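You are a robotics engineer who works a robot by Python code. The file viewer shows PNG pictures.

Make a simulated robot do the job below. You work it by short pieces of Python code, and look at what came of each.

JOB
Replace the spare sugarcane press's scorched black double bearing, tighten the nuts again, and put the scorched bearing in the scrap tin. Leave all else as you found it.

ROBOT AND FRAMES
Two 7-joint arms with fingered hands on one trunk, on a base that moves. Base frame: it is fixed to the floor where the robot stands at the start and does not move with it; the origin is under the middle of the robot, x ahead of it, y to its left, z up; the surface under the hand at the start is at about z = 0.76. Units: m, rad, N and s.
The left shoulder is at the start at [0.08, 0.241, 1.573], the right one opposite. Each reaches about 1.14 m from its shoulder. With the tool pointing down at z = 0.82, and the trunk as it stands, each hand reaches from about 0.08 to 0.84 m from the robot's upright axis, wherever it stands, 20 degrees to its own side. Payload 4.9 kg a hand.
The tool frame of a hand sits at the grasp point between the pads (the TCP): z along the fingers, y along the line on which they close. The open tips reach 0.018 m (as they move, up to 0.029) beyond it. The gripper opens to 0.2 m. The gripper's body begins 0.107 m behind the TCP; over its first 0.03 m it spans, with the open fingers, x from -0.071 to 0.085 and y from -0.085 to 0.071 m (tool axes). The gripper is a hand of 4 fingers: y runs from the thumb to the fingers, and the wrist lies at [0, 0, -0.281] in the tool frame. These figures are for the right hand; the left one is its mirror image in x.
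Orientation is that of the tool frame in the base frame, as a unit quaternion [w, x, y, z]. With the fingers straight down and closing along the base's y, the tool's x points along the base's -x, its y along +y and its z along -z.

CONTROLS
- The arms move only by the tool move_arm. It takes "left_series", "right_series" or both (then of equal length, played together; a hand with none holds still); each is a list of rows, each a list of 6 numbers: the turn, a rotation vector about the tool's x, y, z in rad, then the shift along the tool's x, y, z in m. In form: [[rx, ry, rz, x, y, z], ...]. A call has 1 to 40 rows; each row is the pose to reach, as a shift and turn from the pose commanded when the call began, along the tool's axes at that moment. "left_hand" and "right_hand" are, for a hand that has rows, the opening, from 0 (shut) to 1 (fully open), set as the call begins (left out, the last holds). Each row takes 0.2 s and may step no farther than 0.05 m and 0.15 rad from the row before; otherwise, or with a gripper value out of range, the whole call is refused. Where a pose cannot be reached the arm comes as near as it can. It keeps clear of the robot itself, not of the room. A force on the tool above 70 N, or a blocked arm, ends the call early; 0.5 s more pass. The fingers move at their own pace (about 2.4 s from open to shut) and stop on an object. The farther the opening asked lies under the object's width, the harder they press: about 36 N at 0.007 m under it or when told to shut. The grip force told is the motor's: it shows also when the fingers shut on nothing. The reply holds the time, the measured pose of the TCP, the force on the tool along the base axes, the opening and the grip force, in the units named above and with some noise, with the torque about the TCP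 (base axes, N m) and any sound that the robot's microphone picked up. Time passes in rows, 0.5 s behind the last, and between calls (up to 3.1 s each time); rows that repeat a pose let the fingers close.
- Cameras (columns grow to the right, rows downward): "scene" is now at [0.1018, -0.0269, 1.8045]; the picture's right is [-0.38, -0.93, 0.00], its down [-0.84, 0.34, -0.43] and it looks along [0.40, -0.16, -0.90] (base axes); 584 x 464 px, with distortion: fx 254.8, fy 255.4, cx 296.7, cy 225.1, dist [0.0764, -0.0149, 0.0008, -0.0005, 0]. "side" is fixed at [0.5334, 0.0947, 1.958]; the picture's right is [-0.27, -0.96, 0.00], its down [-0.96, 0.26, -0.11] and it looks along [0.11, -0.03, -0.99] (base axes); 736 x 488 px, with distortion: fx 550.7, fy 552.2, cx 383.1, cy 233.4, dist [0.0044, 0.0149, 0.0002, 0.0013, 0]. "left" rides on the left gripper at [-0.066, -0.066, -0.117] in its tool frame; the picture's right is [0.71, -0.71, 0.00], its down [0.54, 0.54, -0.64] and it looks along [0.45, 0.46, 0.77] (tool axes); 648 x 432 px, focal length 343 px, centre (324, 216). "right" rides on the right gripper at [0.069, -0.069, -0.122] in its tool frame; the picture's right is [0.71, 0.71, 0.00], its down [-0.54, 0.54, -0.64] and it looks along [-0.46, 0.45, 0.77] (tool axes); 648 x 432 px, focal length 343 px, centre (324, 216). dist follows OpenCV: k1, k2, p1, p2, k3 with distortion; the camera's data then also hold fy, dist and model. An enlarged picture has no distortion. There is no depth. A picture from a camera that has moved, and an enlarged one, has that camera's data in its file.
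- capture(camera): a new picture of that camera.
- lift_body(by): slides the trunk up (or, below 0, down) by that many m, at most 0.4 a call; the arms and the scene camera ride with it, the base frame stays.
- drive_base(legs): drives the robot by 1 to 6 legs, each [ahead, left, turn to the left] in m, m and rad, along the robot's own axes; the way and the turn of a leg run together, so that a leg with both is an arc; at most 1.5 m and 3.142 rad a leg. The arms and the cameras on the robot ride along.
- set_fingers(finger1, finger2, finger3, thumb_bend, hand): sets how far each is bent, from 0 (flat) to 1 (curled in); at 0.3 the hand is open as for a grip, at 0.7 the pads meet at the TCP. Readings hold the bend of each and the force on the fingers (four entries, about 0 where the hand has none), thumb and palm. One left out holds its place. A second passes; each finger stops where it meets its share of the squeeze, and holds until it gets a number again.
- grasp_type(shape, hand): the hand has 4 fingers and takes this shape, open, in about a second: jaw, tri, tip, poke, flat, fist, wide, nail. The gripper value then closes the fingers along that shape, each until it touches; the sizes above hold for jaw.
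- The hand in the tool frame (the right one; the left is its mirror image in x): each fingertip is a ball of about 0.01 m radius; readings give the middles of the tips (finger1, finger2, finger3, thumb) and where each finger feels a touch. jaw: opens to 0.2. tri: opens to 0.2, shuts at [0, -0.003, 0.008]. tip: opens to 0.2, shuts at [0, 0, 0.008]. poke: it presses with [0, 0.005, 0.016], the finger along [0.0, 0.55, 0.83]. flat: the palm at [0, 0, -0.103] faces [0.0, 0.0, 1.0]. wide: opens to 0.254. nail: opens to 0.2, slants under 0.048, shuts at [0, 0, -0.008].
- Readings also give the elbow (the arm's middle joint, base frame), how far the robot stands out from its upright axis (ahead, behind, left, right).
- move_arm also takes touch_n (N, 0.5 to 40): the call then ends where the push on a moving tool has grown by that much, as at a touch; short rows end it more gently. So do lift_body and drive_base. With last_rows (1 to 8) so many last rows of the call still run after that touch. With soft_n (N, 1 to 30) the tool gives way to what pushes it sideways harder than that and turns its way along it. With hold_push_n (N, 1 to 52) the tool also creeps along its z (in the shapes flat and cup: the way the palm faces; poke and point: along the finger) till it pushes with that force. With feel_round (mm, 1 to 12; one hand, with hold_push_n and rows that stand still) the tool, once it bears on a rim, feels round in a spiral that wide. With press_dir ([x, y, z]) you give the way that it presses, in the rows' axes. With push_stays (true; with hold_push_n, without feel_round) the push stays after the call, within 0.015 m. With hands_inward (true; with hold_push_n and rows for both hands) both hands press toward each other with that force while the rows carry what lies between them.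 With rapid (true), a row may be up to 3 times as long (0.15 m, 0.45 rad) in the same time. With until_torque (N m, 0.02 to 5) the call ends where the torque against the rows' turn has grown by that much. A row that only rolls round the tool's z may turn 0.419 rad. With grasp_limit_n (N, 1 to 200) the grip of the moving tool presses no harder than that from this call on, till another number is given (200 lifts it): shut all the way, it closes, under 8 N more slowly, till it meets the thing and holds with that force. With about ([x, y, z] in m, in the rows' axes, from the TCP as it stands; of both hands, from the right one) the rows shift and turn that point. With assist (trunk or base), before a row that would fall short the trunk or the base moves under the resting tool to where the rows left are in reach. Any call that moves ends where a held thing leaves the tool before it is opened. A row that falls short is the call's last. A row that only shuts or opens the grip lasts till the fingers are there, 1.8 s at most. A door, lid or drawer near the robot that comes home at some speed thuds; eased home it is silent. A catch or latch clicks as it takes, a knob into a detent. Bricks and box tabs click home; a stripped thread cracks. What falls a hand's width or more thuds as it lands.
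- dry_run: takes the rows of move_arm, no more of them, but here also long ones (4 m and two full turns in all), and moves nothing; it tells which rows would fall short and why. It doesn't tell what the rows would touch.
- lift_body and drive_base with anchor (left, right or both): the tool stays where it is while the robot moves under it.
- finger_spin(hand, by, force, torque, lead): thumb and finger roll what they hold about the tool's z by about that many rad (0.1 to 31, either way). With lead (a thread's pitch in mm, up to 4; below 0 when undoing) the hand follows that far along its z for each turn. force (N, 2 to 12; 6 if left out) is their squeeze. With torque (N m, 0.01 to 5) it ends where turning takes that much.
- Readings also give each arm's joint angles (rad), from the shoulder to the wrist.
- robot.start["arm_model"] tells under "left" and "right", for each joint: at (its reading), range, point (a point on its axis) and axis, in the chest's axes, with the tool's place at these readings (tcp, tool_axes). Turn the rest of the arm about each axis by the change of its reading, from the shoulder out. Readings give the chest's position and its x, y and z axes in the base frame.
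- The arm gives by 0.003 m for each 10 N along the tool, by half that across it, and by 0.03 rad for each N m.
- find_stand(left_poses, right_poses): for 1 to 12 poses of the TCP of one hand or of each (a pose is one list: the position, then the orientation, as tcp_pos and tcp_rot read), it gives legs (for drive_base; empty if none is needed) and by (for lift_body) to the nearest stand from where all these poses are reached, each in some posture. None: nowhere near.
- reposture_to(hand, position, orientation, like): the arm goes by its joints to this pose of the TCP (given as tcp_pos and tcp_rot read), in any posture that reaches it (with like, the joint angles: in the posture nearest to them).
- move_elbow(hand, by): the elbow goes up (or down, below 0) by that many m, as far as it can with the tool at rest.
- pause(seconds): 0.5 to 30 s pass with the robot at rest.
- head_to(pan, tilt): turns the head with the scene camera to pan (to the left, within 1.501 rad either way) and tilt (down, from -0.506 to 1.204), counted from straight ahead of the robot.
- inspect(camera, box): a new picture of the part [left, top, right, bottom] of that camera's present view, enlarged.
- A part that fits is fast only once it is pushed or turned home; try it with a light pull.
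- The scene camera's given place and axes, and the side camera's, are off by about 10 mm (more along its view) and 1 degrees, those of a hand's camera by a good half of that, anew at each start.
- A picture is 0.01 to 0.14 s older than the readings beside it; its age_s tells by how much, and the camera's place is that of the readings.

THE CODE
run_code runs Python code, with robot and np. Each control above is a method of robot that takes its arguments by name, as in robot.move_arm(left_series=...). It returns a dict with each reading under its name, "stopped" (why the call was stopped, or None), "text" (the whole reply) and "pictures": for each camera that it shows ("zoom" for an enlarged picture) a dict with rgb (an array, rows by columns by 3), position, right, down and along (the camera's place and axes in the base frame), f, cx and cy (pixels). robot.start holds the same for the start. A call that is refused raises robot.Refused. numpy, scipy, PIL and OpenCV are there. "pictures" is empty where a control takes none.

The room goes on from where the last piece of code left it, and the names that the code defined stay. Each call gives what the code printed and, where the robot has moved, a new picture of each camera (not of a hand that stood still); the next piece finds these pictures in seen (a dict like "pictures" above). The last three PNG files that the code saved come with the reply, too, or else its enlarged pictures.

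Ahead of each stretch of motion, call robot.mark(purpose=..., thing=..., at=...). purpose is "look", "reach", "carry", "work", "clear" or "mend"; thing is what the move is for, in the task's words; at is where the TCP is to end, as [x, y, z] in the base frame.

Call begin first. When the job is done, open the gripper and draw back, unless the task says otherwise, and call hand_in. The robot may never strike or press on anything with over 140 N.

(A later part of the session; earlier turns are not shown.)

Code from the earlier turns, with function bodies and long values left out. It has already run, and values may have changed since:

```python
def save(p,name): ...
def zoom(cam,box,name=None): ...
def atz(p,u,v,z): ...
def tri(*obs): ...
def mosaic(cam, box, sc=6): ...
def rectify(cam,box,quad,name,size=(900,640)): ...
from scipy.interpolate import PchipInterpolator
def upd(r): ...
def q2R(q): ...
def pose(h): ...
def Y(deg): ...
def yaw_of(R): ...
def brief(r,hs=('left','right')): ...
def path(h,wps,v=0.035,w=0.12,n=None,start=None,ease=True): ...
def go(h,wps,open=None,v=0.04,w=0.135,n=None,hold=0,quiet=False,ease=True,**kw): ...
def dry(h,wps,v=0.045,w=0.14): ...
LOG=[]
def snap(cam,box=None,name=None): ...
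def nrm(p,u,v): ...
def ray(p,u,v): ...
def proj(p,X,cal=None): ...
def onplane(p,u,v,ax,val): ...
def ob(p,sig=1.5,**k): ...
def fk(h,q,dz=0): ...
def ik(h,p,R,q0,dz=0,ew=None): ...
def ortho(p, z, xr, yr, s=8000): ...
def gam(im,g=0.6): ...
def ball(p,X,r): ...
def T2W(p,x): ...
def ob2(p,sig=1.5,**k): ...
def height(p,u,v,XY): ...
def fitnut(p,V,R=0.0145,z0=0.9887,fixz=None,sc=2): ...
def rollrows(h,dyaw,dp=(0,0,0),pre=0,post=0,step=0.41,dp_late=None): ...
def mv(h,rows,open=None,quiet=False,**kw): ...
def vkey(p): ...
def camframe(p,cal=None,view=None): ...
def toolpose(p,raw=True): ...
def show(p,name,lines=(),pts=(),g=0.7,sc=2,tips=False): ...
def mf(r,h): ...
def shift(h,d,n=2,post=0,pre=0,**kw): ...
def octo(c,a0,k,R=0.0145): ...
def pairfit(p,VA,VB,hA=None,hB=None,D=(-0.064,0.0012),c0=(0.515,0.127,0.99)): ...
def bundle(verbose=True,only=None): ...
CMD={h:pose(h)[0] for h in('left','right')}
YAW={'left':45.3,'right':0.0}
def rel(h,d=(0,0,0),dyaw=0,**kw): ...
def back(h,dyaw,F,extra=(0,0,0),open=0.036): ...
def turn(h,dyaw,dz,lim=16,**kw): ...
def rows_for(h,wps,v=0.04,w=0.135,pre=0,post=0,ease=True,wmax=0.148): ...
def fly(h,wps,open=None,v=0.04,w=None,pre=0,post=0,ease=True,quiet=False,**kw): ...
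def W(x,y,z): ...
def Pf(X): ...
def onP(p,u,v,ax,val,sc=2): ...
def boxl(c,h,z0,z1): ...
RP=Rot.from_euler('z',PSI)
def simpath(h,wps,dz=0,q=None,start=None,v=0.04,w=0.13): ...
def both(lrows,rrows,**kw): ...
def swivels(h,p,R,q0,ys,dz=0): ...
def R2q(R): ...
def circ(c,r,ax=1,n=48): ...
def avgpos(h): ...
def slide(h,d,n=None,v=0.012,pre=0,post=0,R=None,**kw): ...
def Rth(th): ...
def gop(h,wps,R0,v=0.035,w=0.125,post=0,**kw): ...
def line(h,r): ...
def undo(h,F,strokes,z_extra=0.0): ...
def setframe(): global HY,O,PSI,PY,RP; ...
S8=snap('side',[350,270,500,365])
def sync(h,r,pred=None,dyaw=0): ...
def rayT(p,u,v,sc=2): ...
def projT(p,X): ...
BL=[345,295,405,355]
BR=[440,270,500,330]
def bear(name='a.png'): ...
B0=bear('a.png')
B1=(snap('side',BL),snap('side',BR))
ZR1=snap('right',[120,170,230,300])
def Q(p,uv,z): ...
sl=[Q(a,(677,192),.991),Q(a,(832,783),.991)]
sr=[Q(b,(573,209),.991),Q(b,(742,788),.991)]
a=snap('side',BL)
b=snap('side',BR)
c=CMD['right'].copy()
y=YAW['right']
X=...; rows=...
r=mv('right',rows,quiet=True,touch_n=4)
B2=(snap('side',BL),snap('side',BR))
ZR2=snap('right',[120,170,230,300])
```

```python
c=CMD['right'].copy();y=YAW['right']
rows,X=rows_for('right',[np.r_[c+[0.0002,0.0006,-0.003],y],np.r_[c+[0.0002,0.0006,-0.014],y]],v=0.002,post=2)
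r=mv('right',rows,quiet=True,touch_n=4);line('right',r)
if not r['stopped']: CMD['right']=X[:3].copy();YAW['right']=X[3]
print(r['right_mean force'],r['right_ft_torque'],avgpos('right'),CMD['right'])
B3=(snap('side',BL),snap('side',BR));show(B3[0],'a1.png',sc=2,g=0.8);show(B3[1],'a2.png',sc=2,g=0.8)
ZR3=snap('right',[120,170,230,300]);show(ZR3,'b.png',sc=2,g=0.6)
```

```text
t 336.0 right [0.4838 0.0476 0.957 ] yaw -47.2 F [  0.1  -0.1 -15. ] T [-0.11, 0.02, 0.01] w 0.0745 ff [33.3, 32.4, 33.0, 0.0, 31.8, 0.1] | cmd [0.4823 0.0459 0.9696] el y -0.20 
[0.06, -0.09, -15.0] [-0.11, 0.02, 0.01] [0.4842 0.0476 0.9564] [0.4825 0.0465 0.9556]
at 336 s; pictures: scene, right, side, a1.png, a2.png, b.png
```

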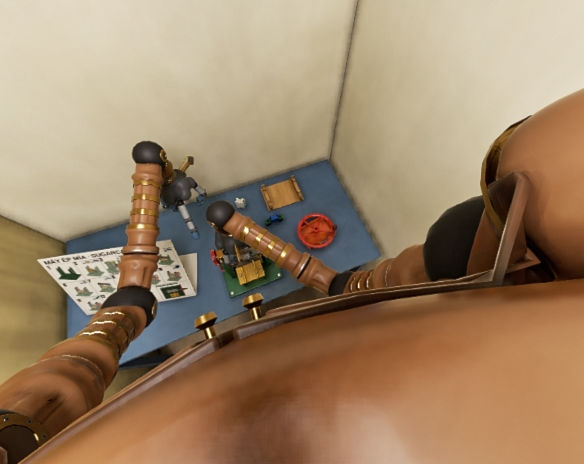

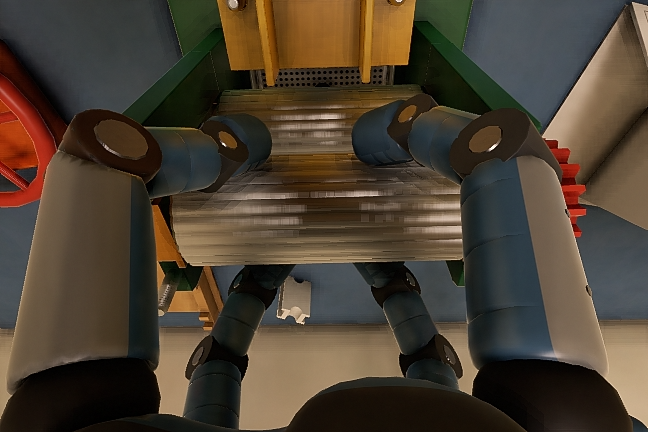

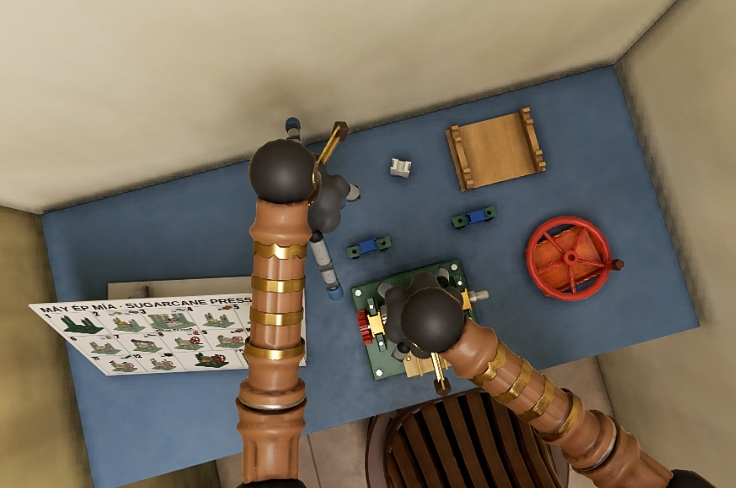

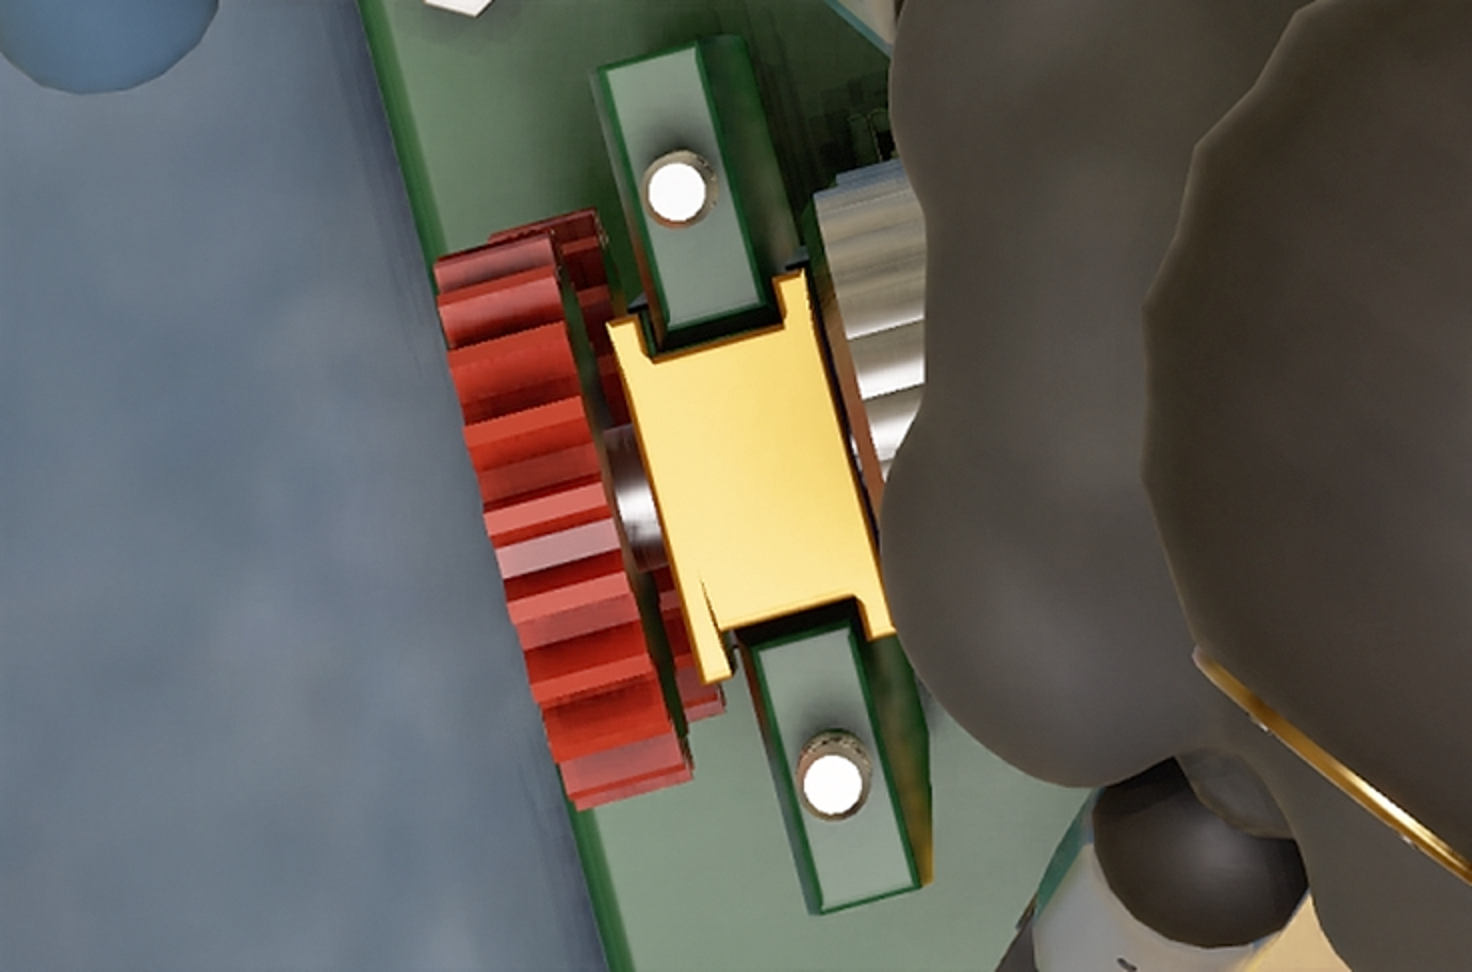

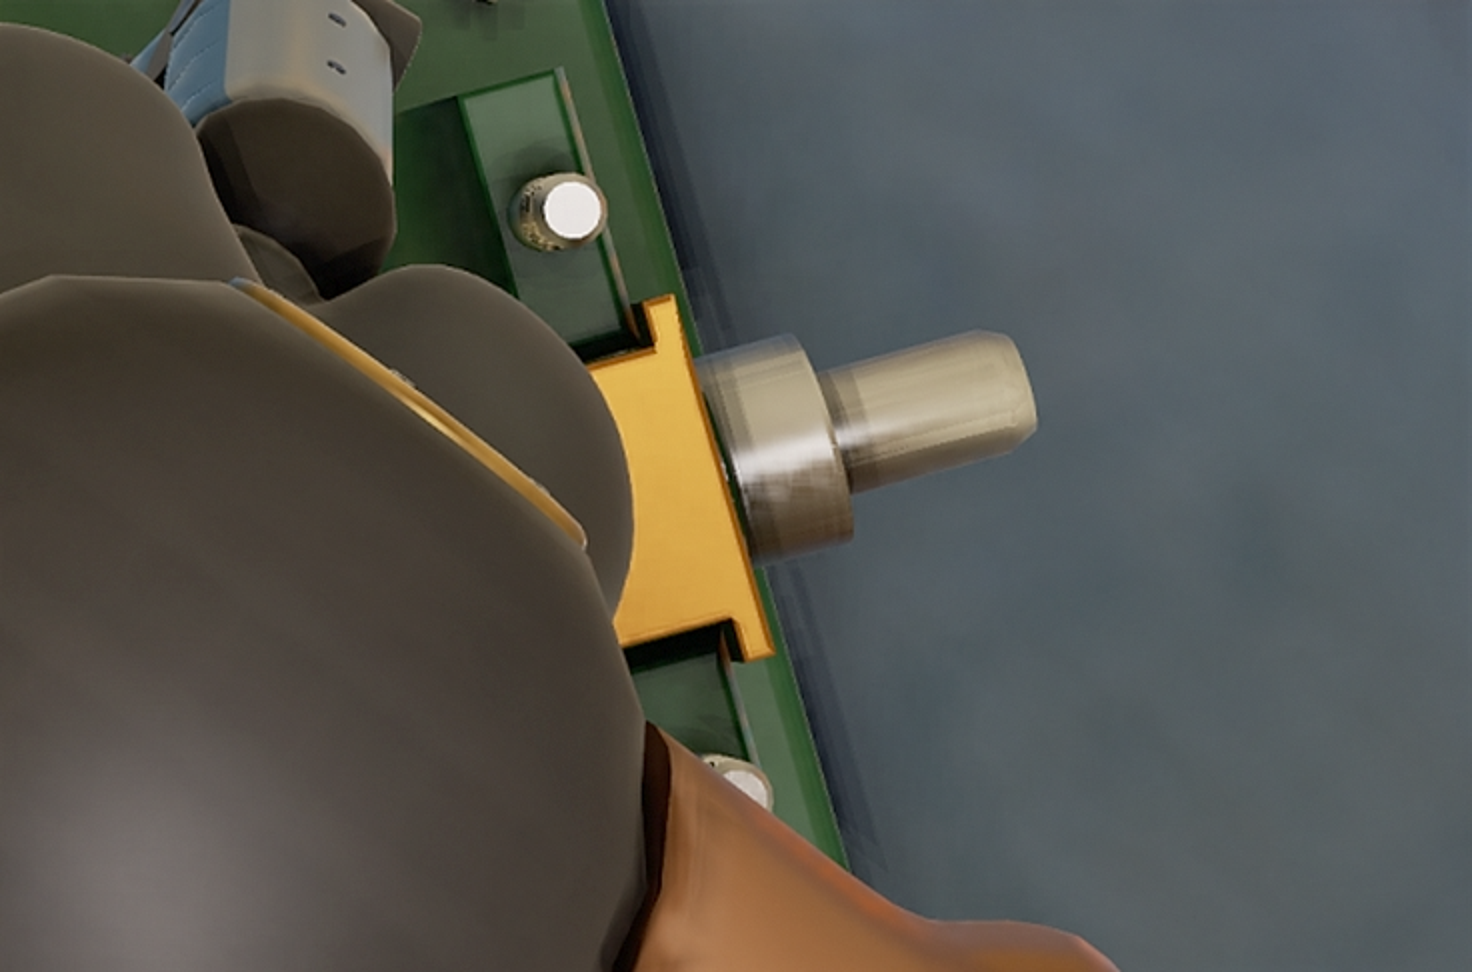

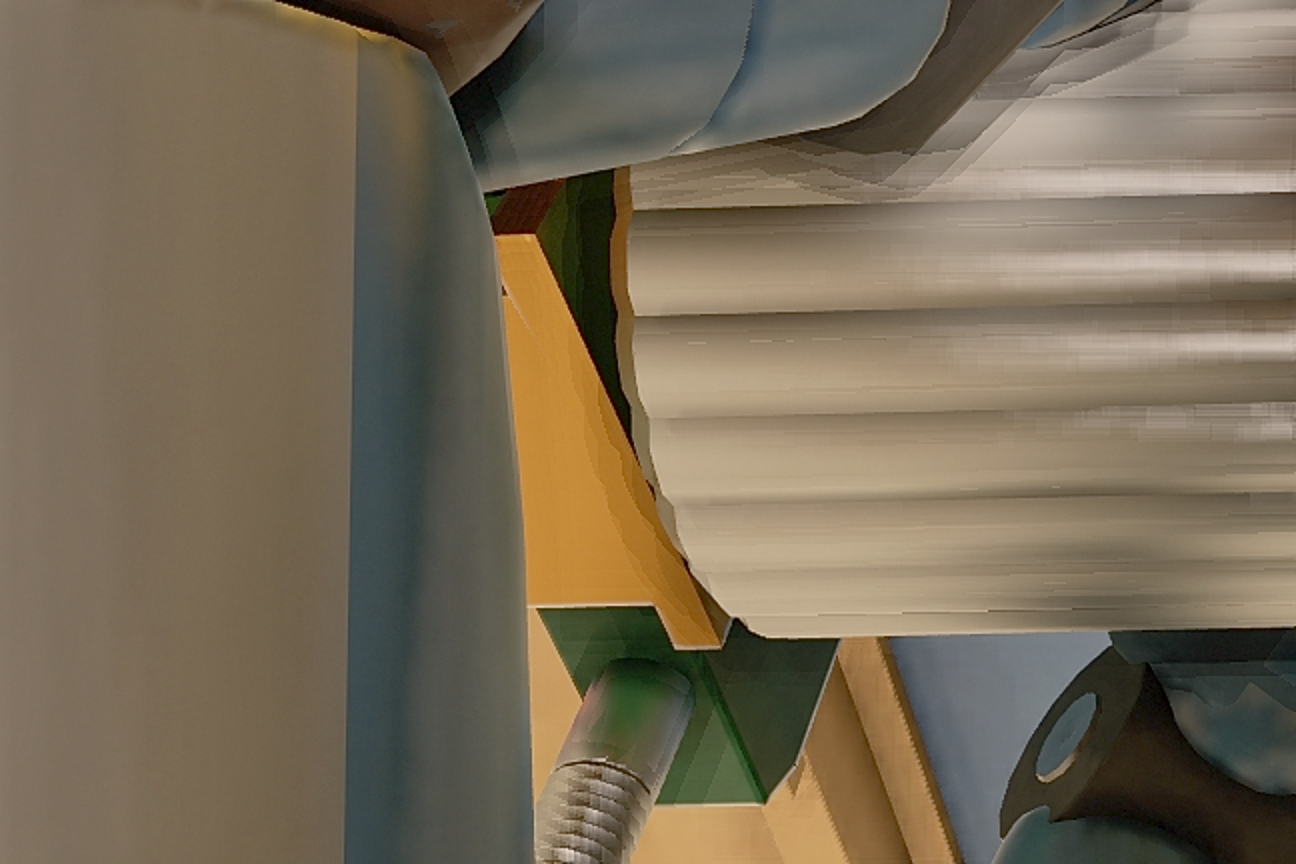

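```python
a,b=B3;za=0.9535
print('L ears',np.mean([Q(a,u,za+.021) for u in [(607,322),(804,268),(703,683),(893,632)]],0).round(1),'gear',np.mean([Q(a,u,za) for u in [(435,259),(578,810),(552,232),(693,778)]],0).round(1))
print('R ears',np.mean([Q(b,u,za+.021) for u in [(673,294),(775,654)]],0).round(1),'collar',np.mean([Q(b,u,za) for u in [(793,333),(853,540)]],0).round(1))
robot.mark(purpose='carry',thing='upper roller with its top bearings',at=[0.484,-0.20,1.03])
c=CMD['right'].copy();y=YAW['right']
rows,X=rows_for('right',[np.r_[c+[-0.0002,-0.0002,0.011],y]],v=0.003,post=2)
r=mv('right',rows,quiet=True);line('right',r)
if not r['stopped']: CMD['right']=X[:3].copy();YAW['right']=X[3]
print(r['right_mean force'],r['right_ft_torque'],avgpos('right'),CMD['right'])
B4=(snap('side',BL),snap('side',BR));show(B4[0],'a1.png',sc=2,g=0.8);show(B4[1],'a2.png',sc=2,g=0.8)
ZR4=snap('right',[120,170,230,300]);show(ZR4,'b.png',sc=2,g=0.6)
```

```text
L ears [  0.3  79.2 974.5] gear [  0.1 100.9 953.5]
R ears [  0.3 -88.9 974.5] collar [   0.5 -103.4  953.5]
t 337.9 right [0.482  0.0469 0.9652] yaw -47.2 F [  0.   -0.2 -15. ] T [-0.13, -0.01, -0.01] w 0.0747 ff [33.4, 32.4, 33.0, 0.1, 31.8, 0.1] | cmd [0.4825 0.0465 0.9556] el y -0.20 
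[0.04, -0.21, -15.03] [-0.13, -0.01, -0.01] [0.4829 0.0475 0.965 ] [0.4823 0.0463 0.9666]
at 338 s; pictures: scene, right, side, a1.png, a2.png, b.png
```

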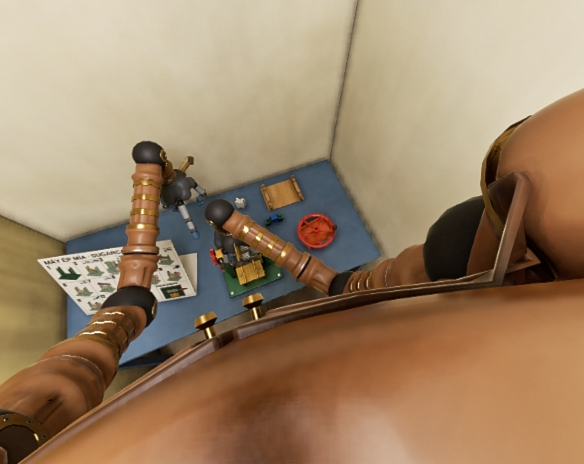

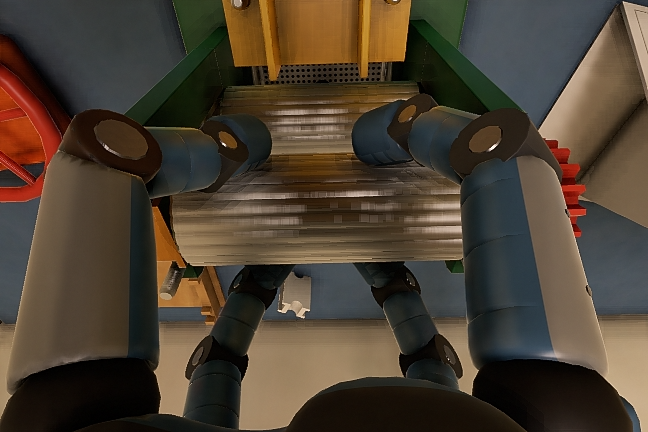

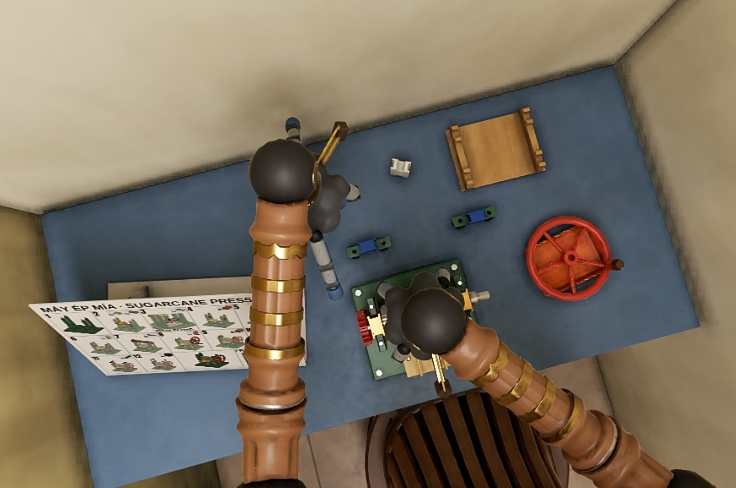

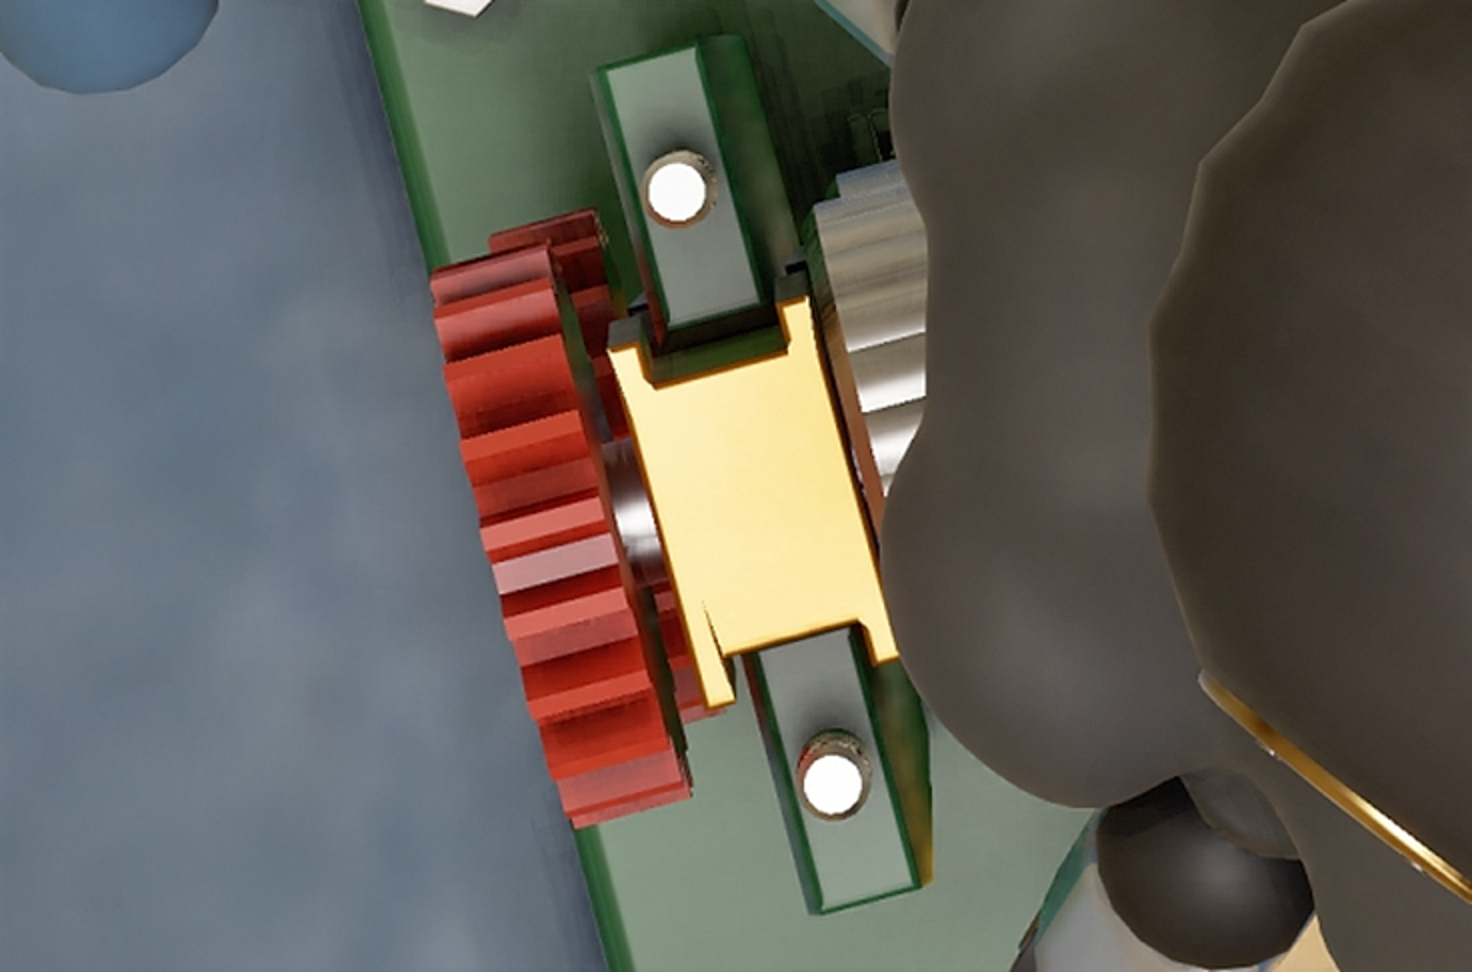

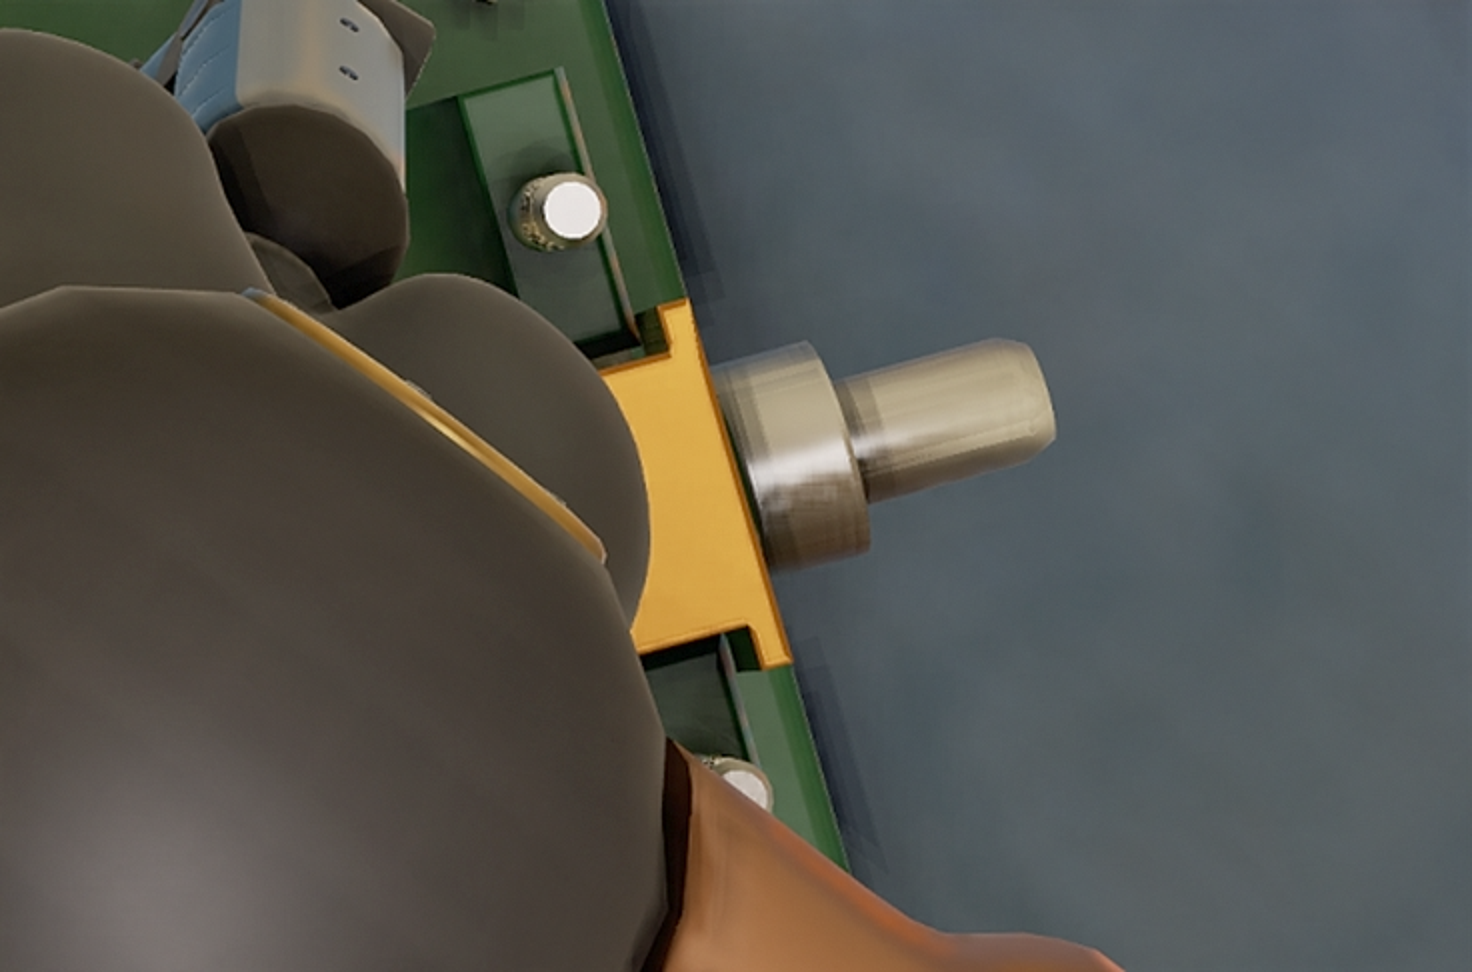

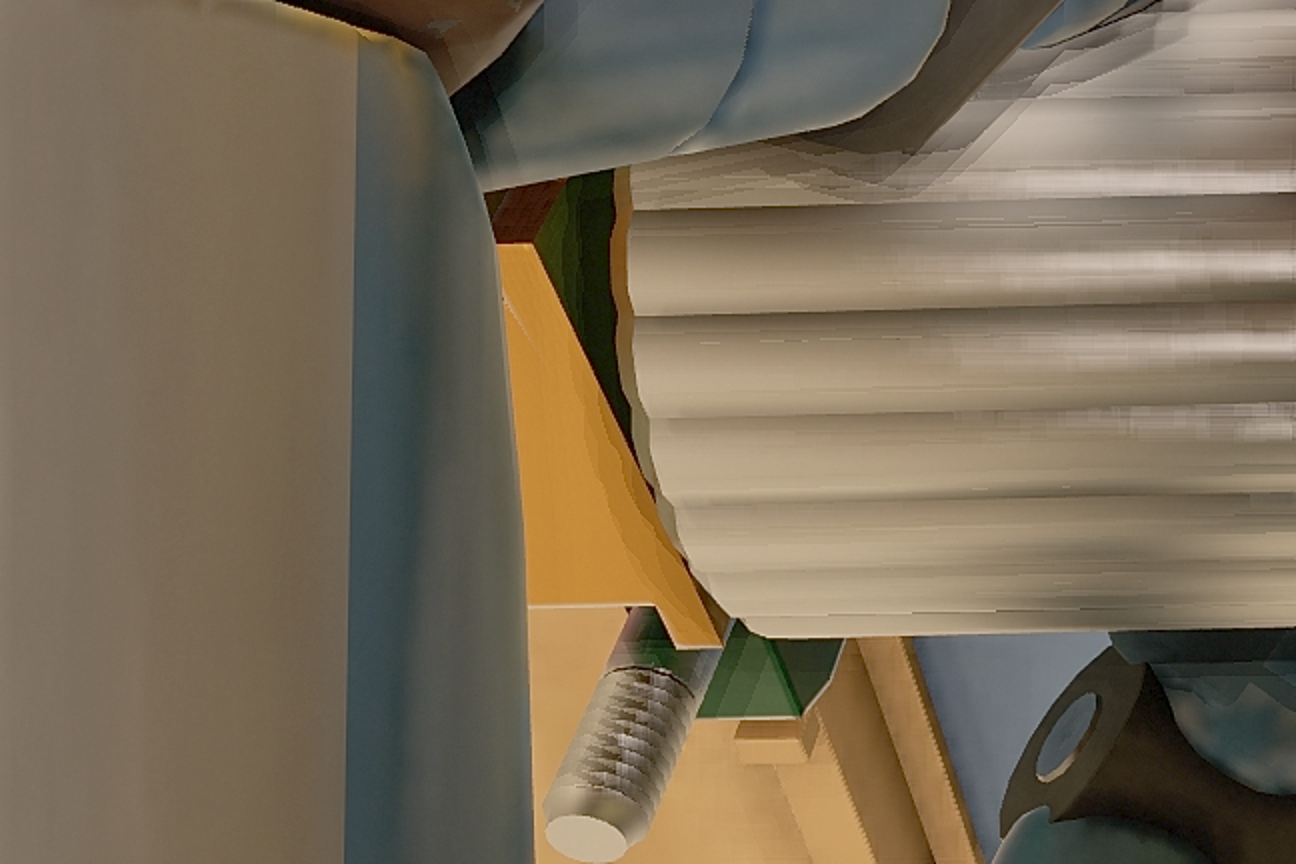

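```python
a,b=B4;za=0.9625
print('L ears',np.mean([Q(a,u,za+.021) for u in [(608,347),(808,295),(708,708),(898,658)]],0).round(1),'gear',np.mean([Q(a,u,za) for u in [(431,271),(573,828),(549,243),(692,795)]],0).round(1))
print('L far ear bottom',Q(a,(611,322),za),Q(a,(804,272),za),'top',Q(a,(608,347),za+.021),Q(a,(808,295),za+.021))
print('R ears',np.mean([Q(b,u,za+.021) for u in [(688,298),(792,664)]],0).round(1),'collar',np.mean([Q(b,u,za) for u in [(808,341),(870,551)]],0).round(1))
m=snap('side',[20,295,320,385]);show(m,'a.png',sc=2,g=1)
print([ (i,p['cam'],p['rgb'].shape) for i,p in enumerate(LOG)][:40])
```

```text
L ears [ -2.   79.2 983.5] gear [ -0.9 101.1 962.5]
L far ear bottom [ 19.6028  90.1223 962.5   ] [ 19.4061  68.5199 962.5   ] top [ 17.6433  90.1859 983.5   ] [ 17.4616  68.2817 983.5   ]
R ears [ -0.5 -89.1 983.5] collar [  -0.6 -103.5  962.5]
[(0, 'left', (432, 648, 3)), (1, 'right', (432, 648, 3)), (2, 'left', (432, 648, 3)), (3, 'left', (432, 648, 3)), (4, 'left', (432, 648, 3)), (5, 'left', (432, 648, 3)), (6, 'side', (486, 736, 3)), (7, 'left', (432, 648, 3)), (8, 'left', (432, 648, 3)), (9, 'left', (432, 648, 3)), (10, 'left', (432, 648, 3)), (11, 'left', (432, 648, 3)), (12, 'left', (432, 648, 3)), (13, 'left', (432, 648, 3)), (14, 'left', (432, 648, 3)), (15, 'left', (432, 648, 3)), (16, 'left', (432, 648, 3)), (17, 'left', (432, 648, 3)), (18, 'left', (432, 648, 3)), (19, 'left', (432, 648, 3)), (20, 'side', (486, 736, 3)), (21, 'right', (432, 648, 3)), (22, 'right', (432, 648, 3)), (23, 'left', (432, 648, 3)), (24, 'left', (432, 648, 3)), (25, 'left', (432, 648, 3)), (26, 'left', (432, 648, 3)), (27, 'left', (432, 648, 3)), (28, 'left', (432, 648, 3)), (29, 'left', (432, 648, 3)), (30, 'left', (432, 648, 3)), (31, 'left', (432, 648, 3)), (32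, 'left', (432, 648, 3)), (33, 'left', (432, 648, 3)), (34, 'left', (432, 648, 3)), (35, 'left', (432, 648, 3)), (36, 'left', (432, 648, 3)), (37, 'left', (432, 648, 3)), (38, 'left', (432, 648, 3)), (39, 'left', (432, 648, 3))]
at 338 s; pictures: a.png
```

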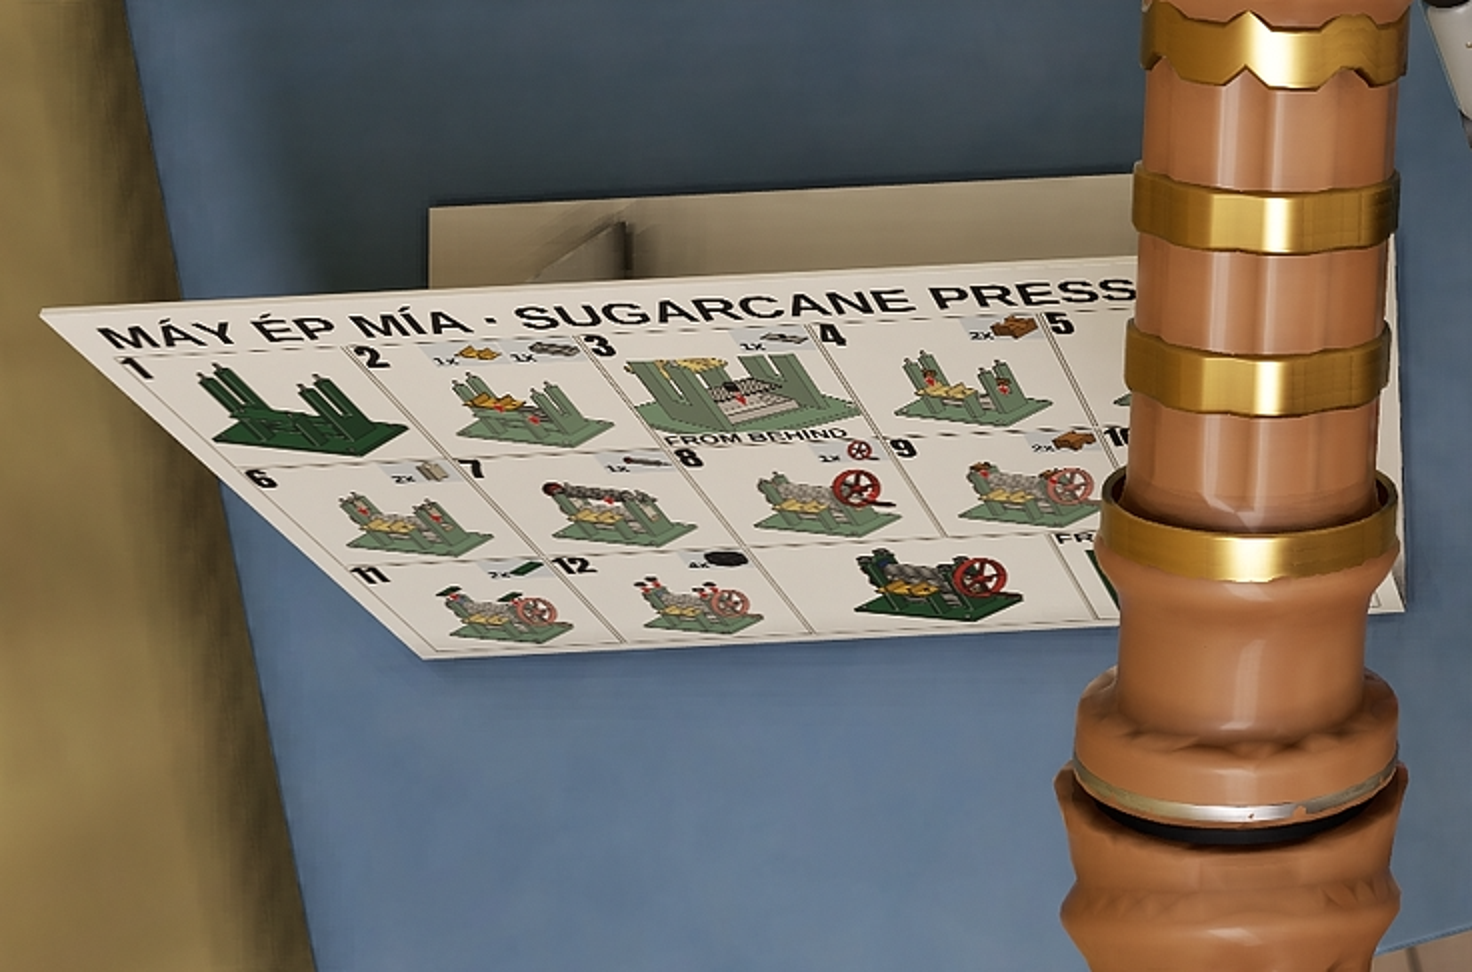

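```python
c=CMD['right'].copy();y=YAW['right']
rows,X=rows_for('right',[np.r_[c+[0.0007,0,0.0],y],np.r_[c+[0.0007,0,0.005],y]],v=0.001,post=2)
r=mv('right',rows,quiet=True);line('right',r)
if not r['stopped']: CMD['right']=X[:3].copy();YAW['right']=X[3]
print(r['right_mean force'],r['right_ft_torque'],avgpos('right'),CMD['right'])
B5=(snap('side',BL),snap('side',BR));show(B5[0],'a1.png',sc=2,g=0.8);show(B5[1],'a2.png',sc=2,g=0.8)
ZR5=snap('right',[120,170,230,300]);show(ZR5,'b.png',sc=2,g=0.6)
```

```text
t 340.2 right [0.4844 0.0462 0.9717] yaw -47.2 F [  0.   0. -15.] T [-0.11, 0.01, 0.02] w 0.0746 ff [33.4, 32.4, 33.1, 0.0, 31.8, 0.0] | cmd [0.4823 0.0463 0.9666] el y -0.20 
[0.03, 0.0, -15.0] [-0.11, 0.01, 0.02] [0.4847 0.0472 0.9717] [0.483  0.0463 0.9716]
at 340 s; pictures: scene, right, side, a1.png, a2.png, b.png
```

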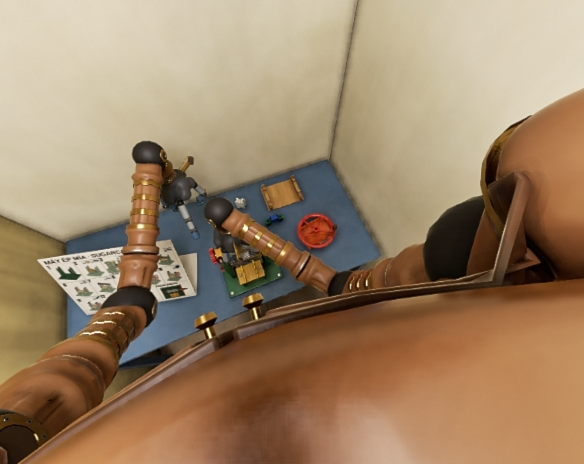

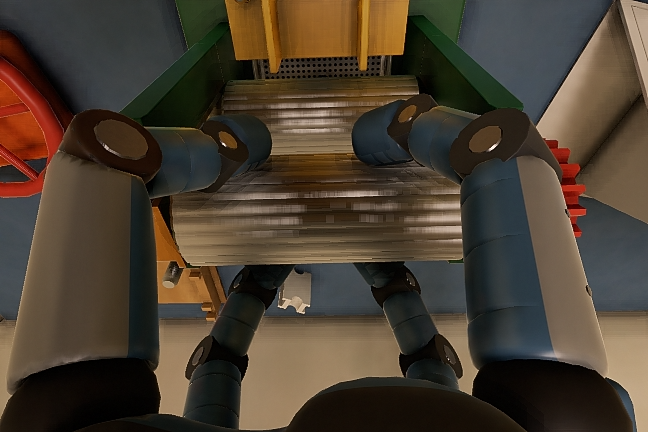

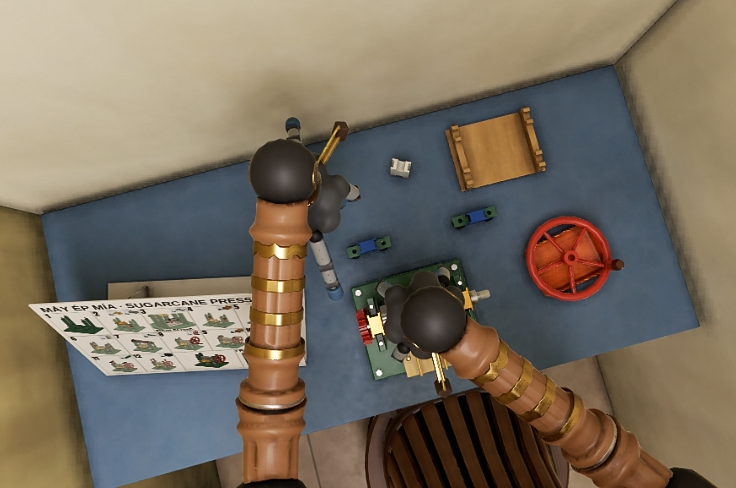

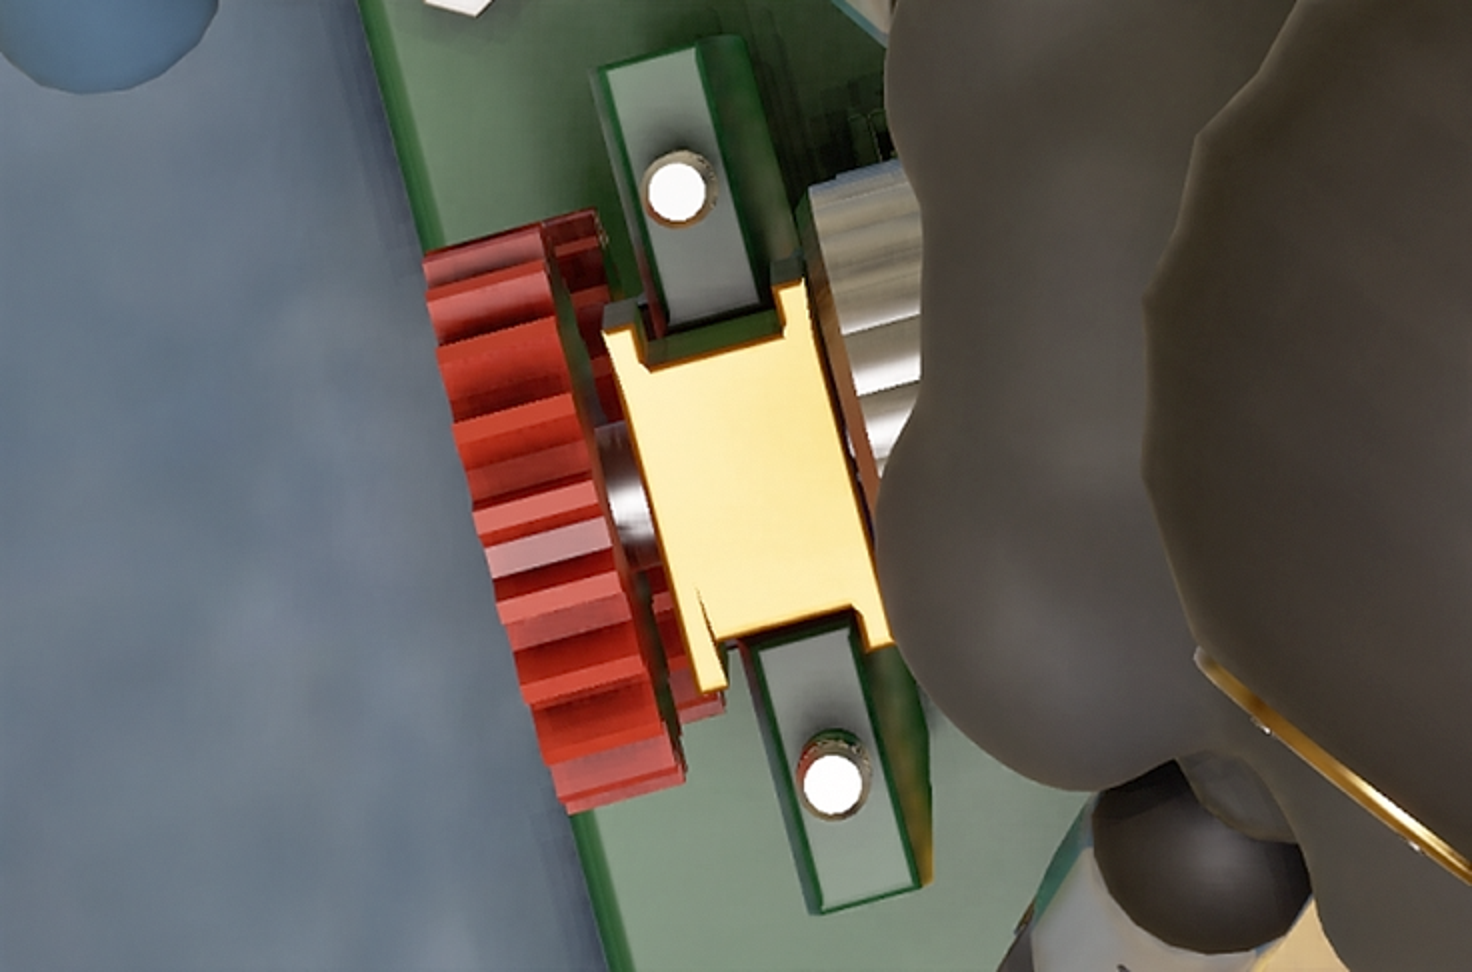

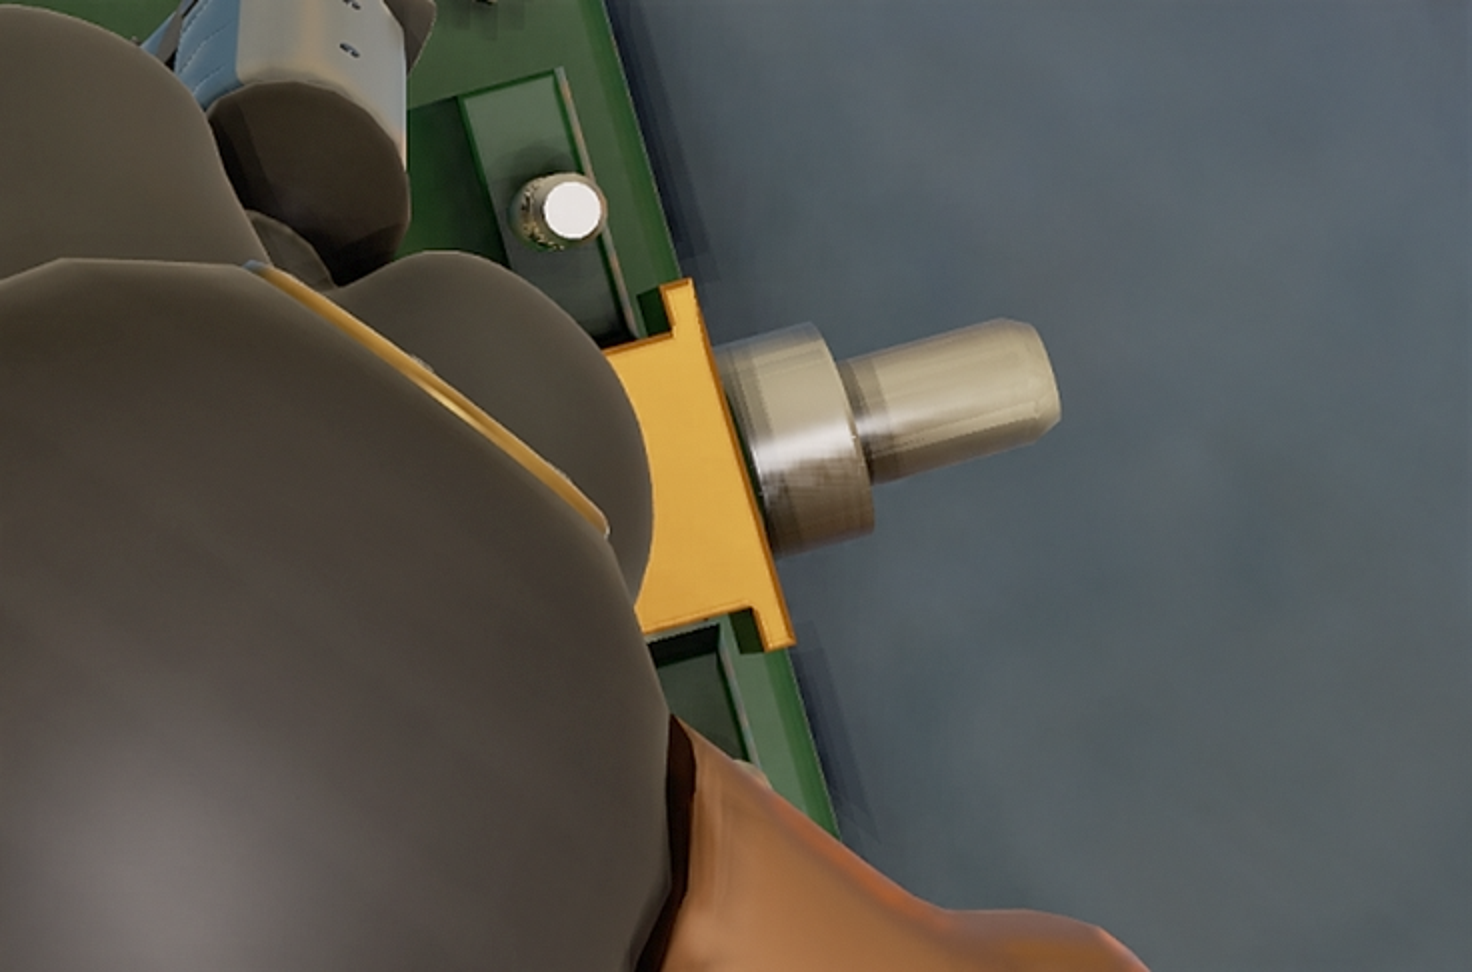

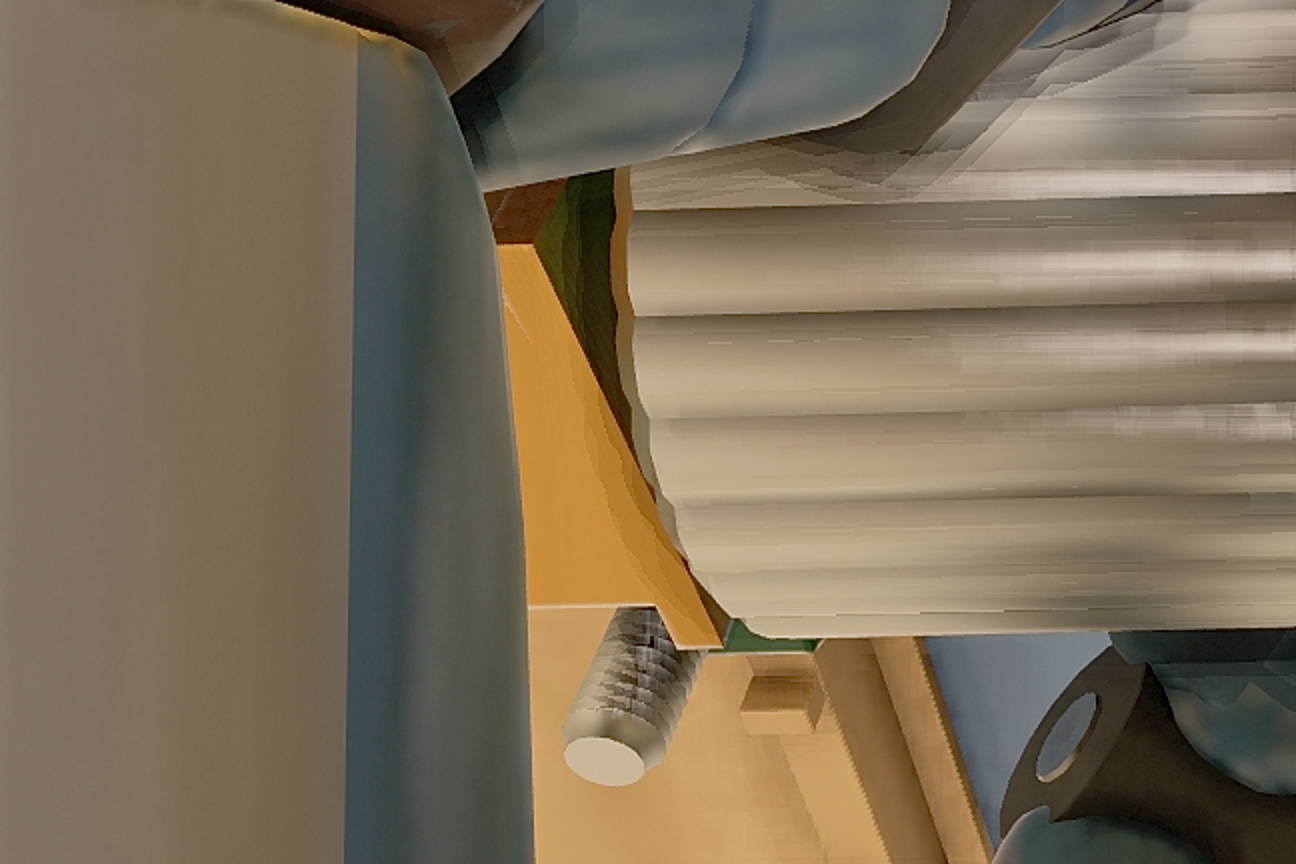

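```python
from scipy.spatial.transform import Rotation as Rot
AX=RP.apply([0,1,0])
ROLL=0.0
def RR(yaw=None,roll=None): return Rot.from_rotvec(AX*np.radians(ROLL if roll is None else roll))*Y(YAW['right'] if yaw is None else yaw)
def rmove_rows(wps,n,ease=True):
    # wps: (x,y,z,yaw,roll) ; smooth (min-jerk) timing along a pchip path
    X=np.array([np.r_[CMD['right'],YAW['right'],ROLL]]+[np.array(w,float) for w in wps])
    D=np.diff(X,axis=0);s=np.r_[0,np.cumsum(np.linalg.norm(D[:,:3],axis=1)+0.001*np.abs(D[:,3:]).sum(1)+1e-6)]
    f=PchipInterpolator(s,X);t=np.arange(1,n+1)/n
    if ease: t=t*t*(3-2*t)
    R0=RR();rows=[]
    for q in f(t*s[-1]): rows.append([*map(float,(R0.inv()*RR(q[3],q[4])).as_rotvec()),*map(float,R0.inv().apply(q[:3]-X[0,:3]))])
    return rows,X[-1]
def rmove(wps,n,post=2,ease=True,**kw):
    global ROLL
    rows,X=rmove_rows(wps,n,ease);r=mv('right',rows+[rows[-1]]*post,quiet=True,**kw)
    if not r['stopped']: CMD['right']=X[:3].copy();YAW['right']=X[3];ROLL=X[4]
    print('t',r['t'],'P',avgpos('right'),'cmd',CMD['right'],'F',mf(r,'right').round(1),'T',r['right_ft_torque'],'el',r['right_elbow'],r['stopped']);return r
def look3():
    B=(snap('side',BL),snap('side',BR));show(B[0],'a1.png',sc=2,g=0.8);show(B[1],'a2.png',sc=2,g=0.8)
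    z=snap('right',[120,170,230,300]);show(z,'b.png',sc=2,g=0.6);return B+(z,)
robot.mark(purpose='look',thing='top bearings riding on the upper roller',at=list(map(float,CMD['right'])))
c=CMD['right'].copy();y=YAW['right']
r=rmove([np.r_[c+[0,0,0.001],y,-4]],5,post=6)
B6=look3()
```

```text
t 342.9 P [0.4842 0.0463 0.9729] cmd [0.483  0.0463 0.9726] F [ -0.   -0.3 -15.1] T [-0.1, 0.01, -0.03] el [0.136, -0.2072, 1.1933] None
at 343 s; pictures: scene, side, a1.png, a2.png, b.png
```

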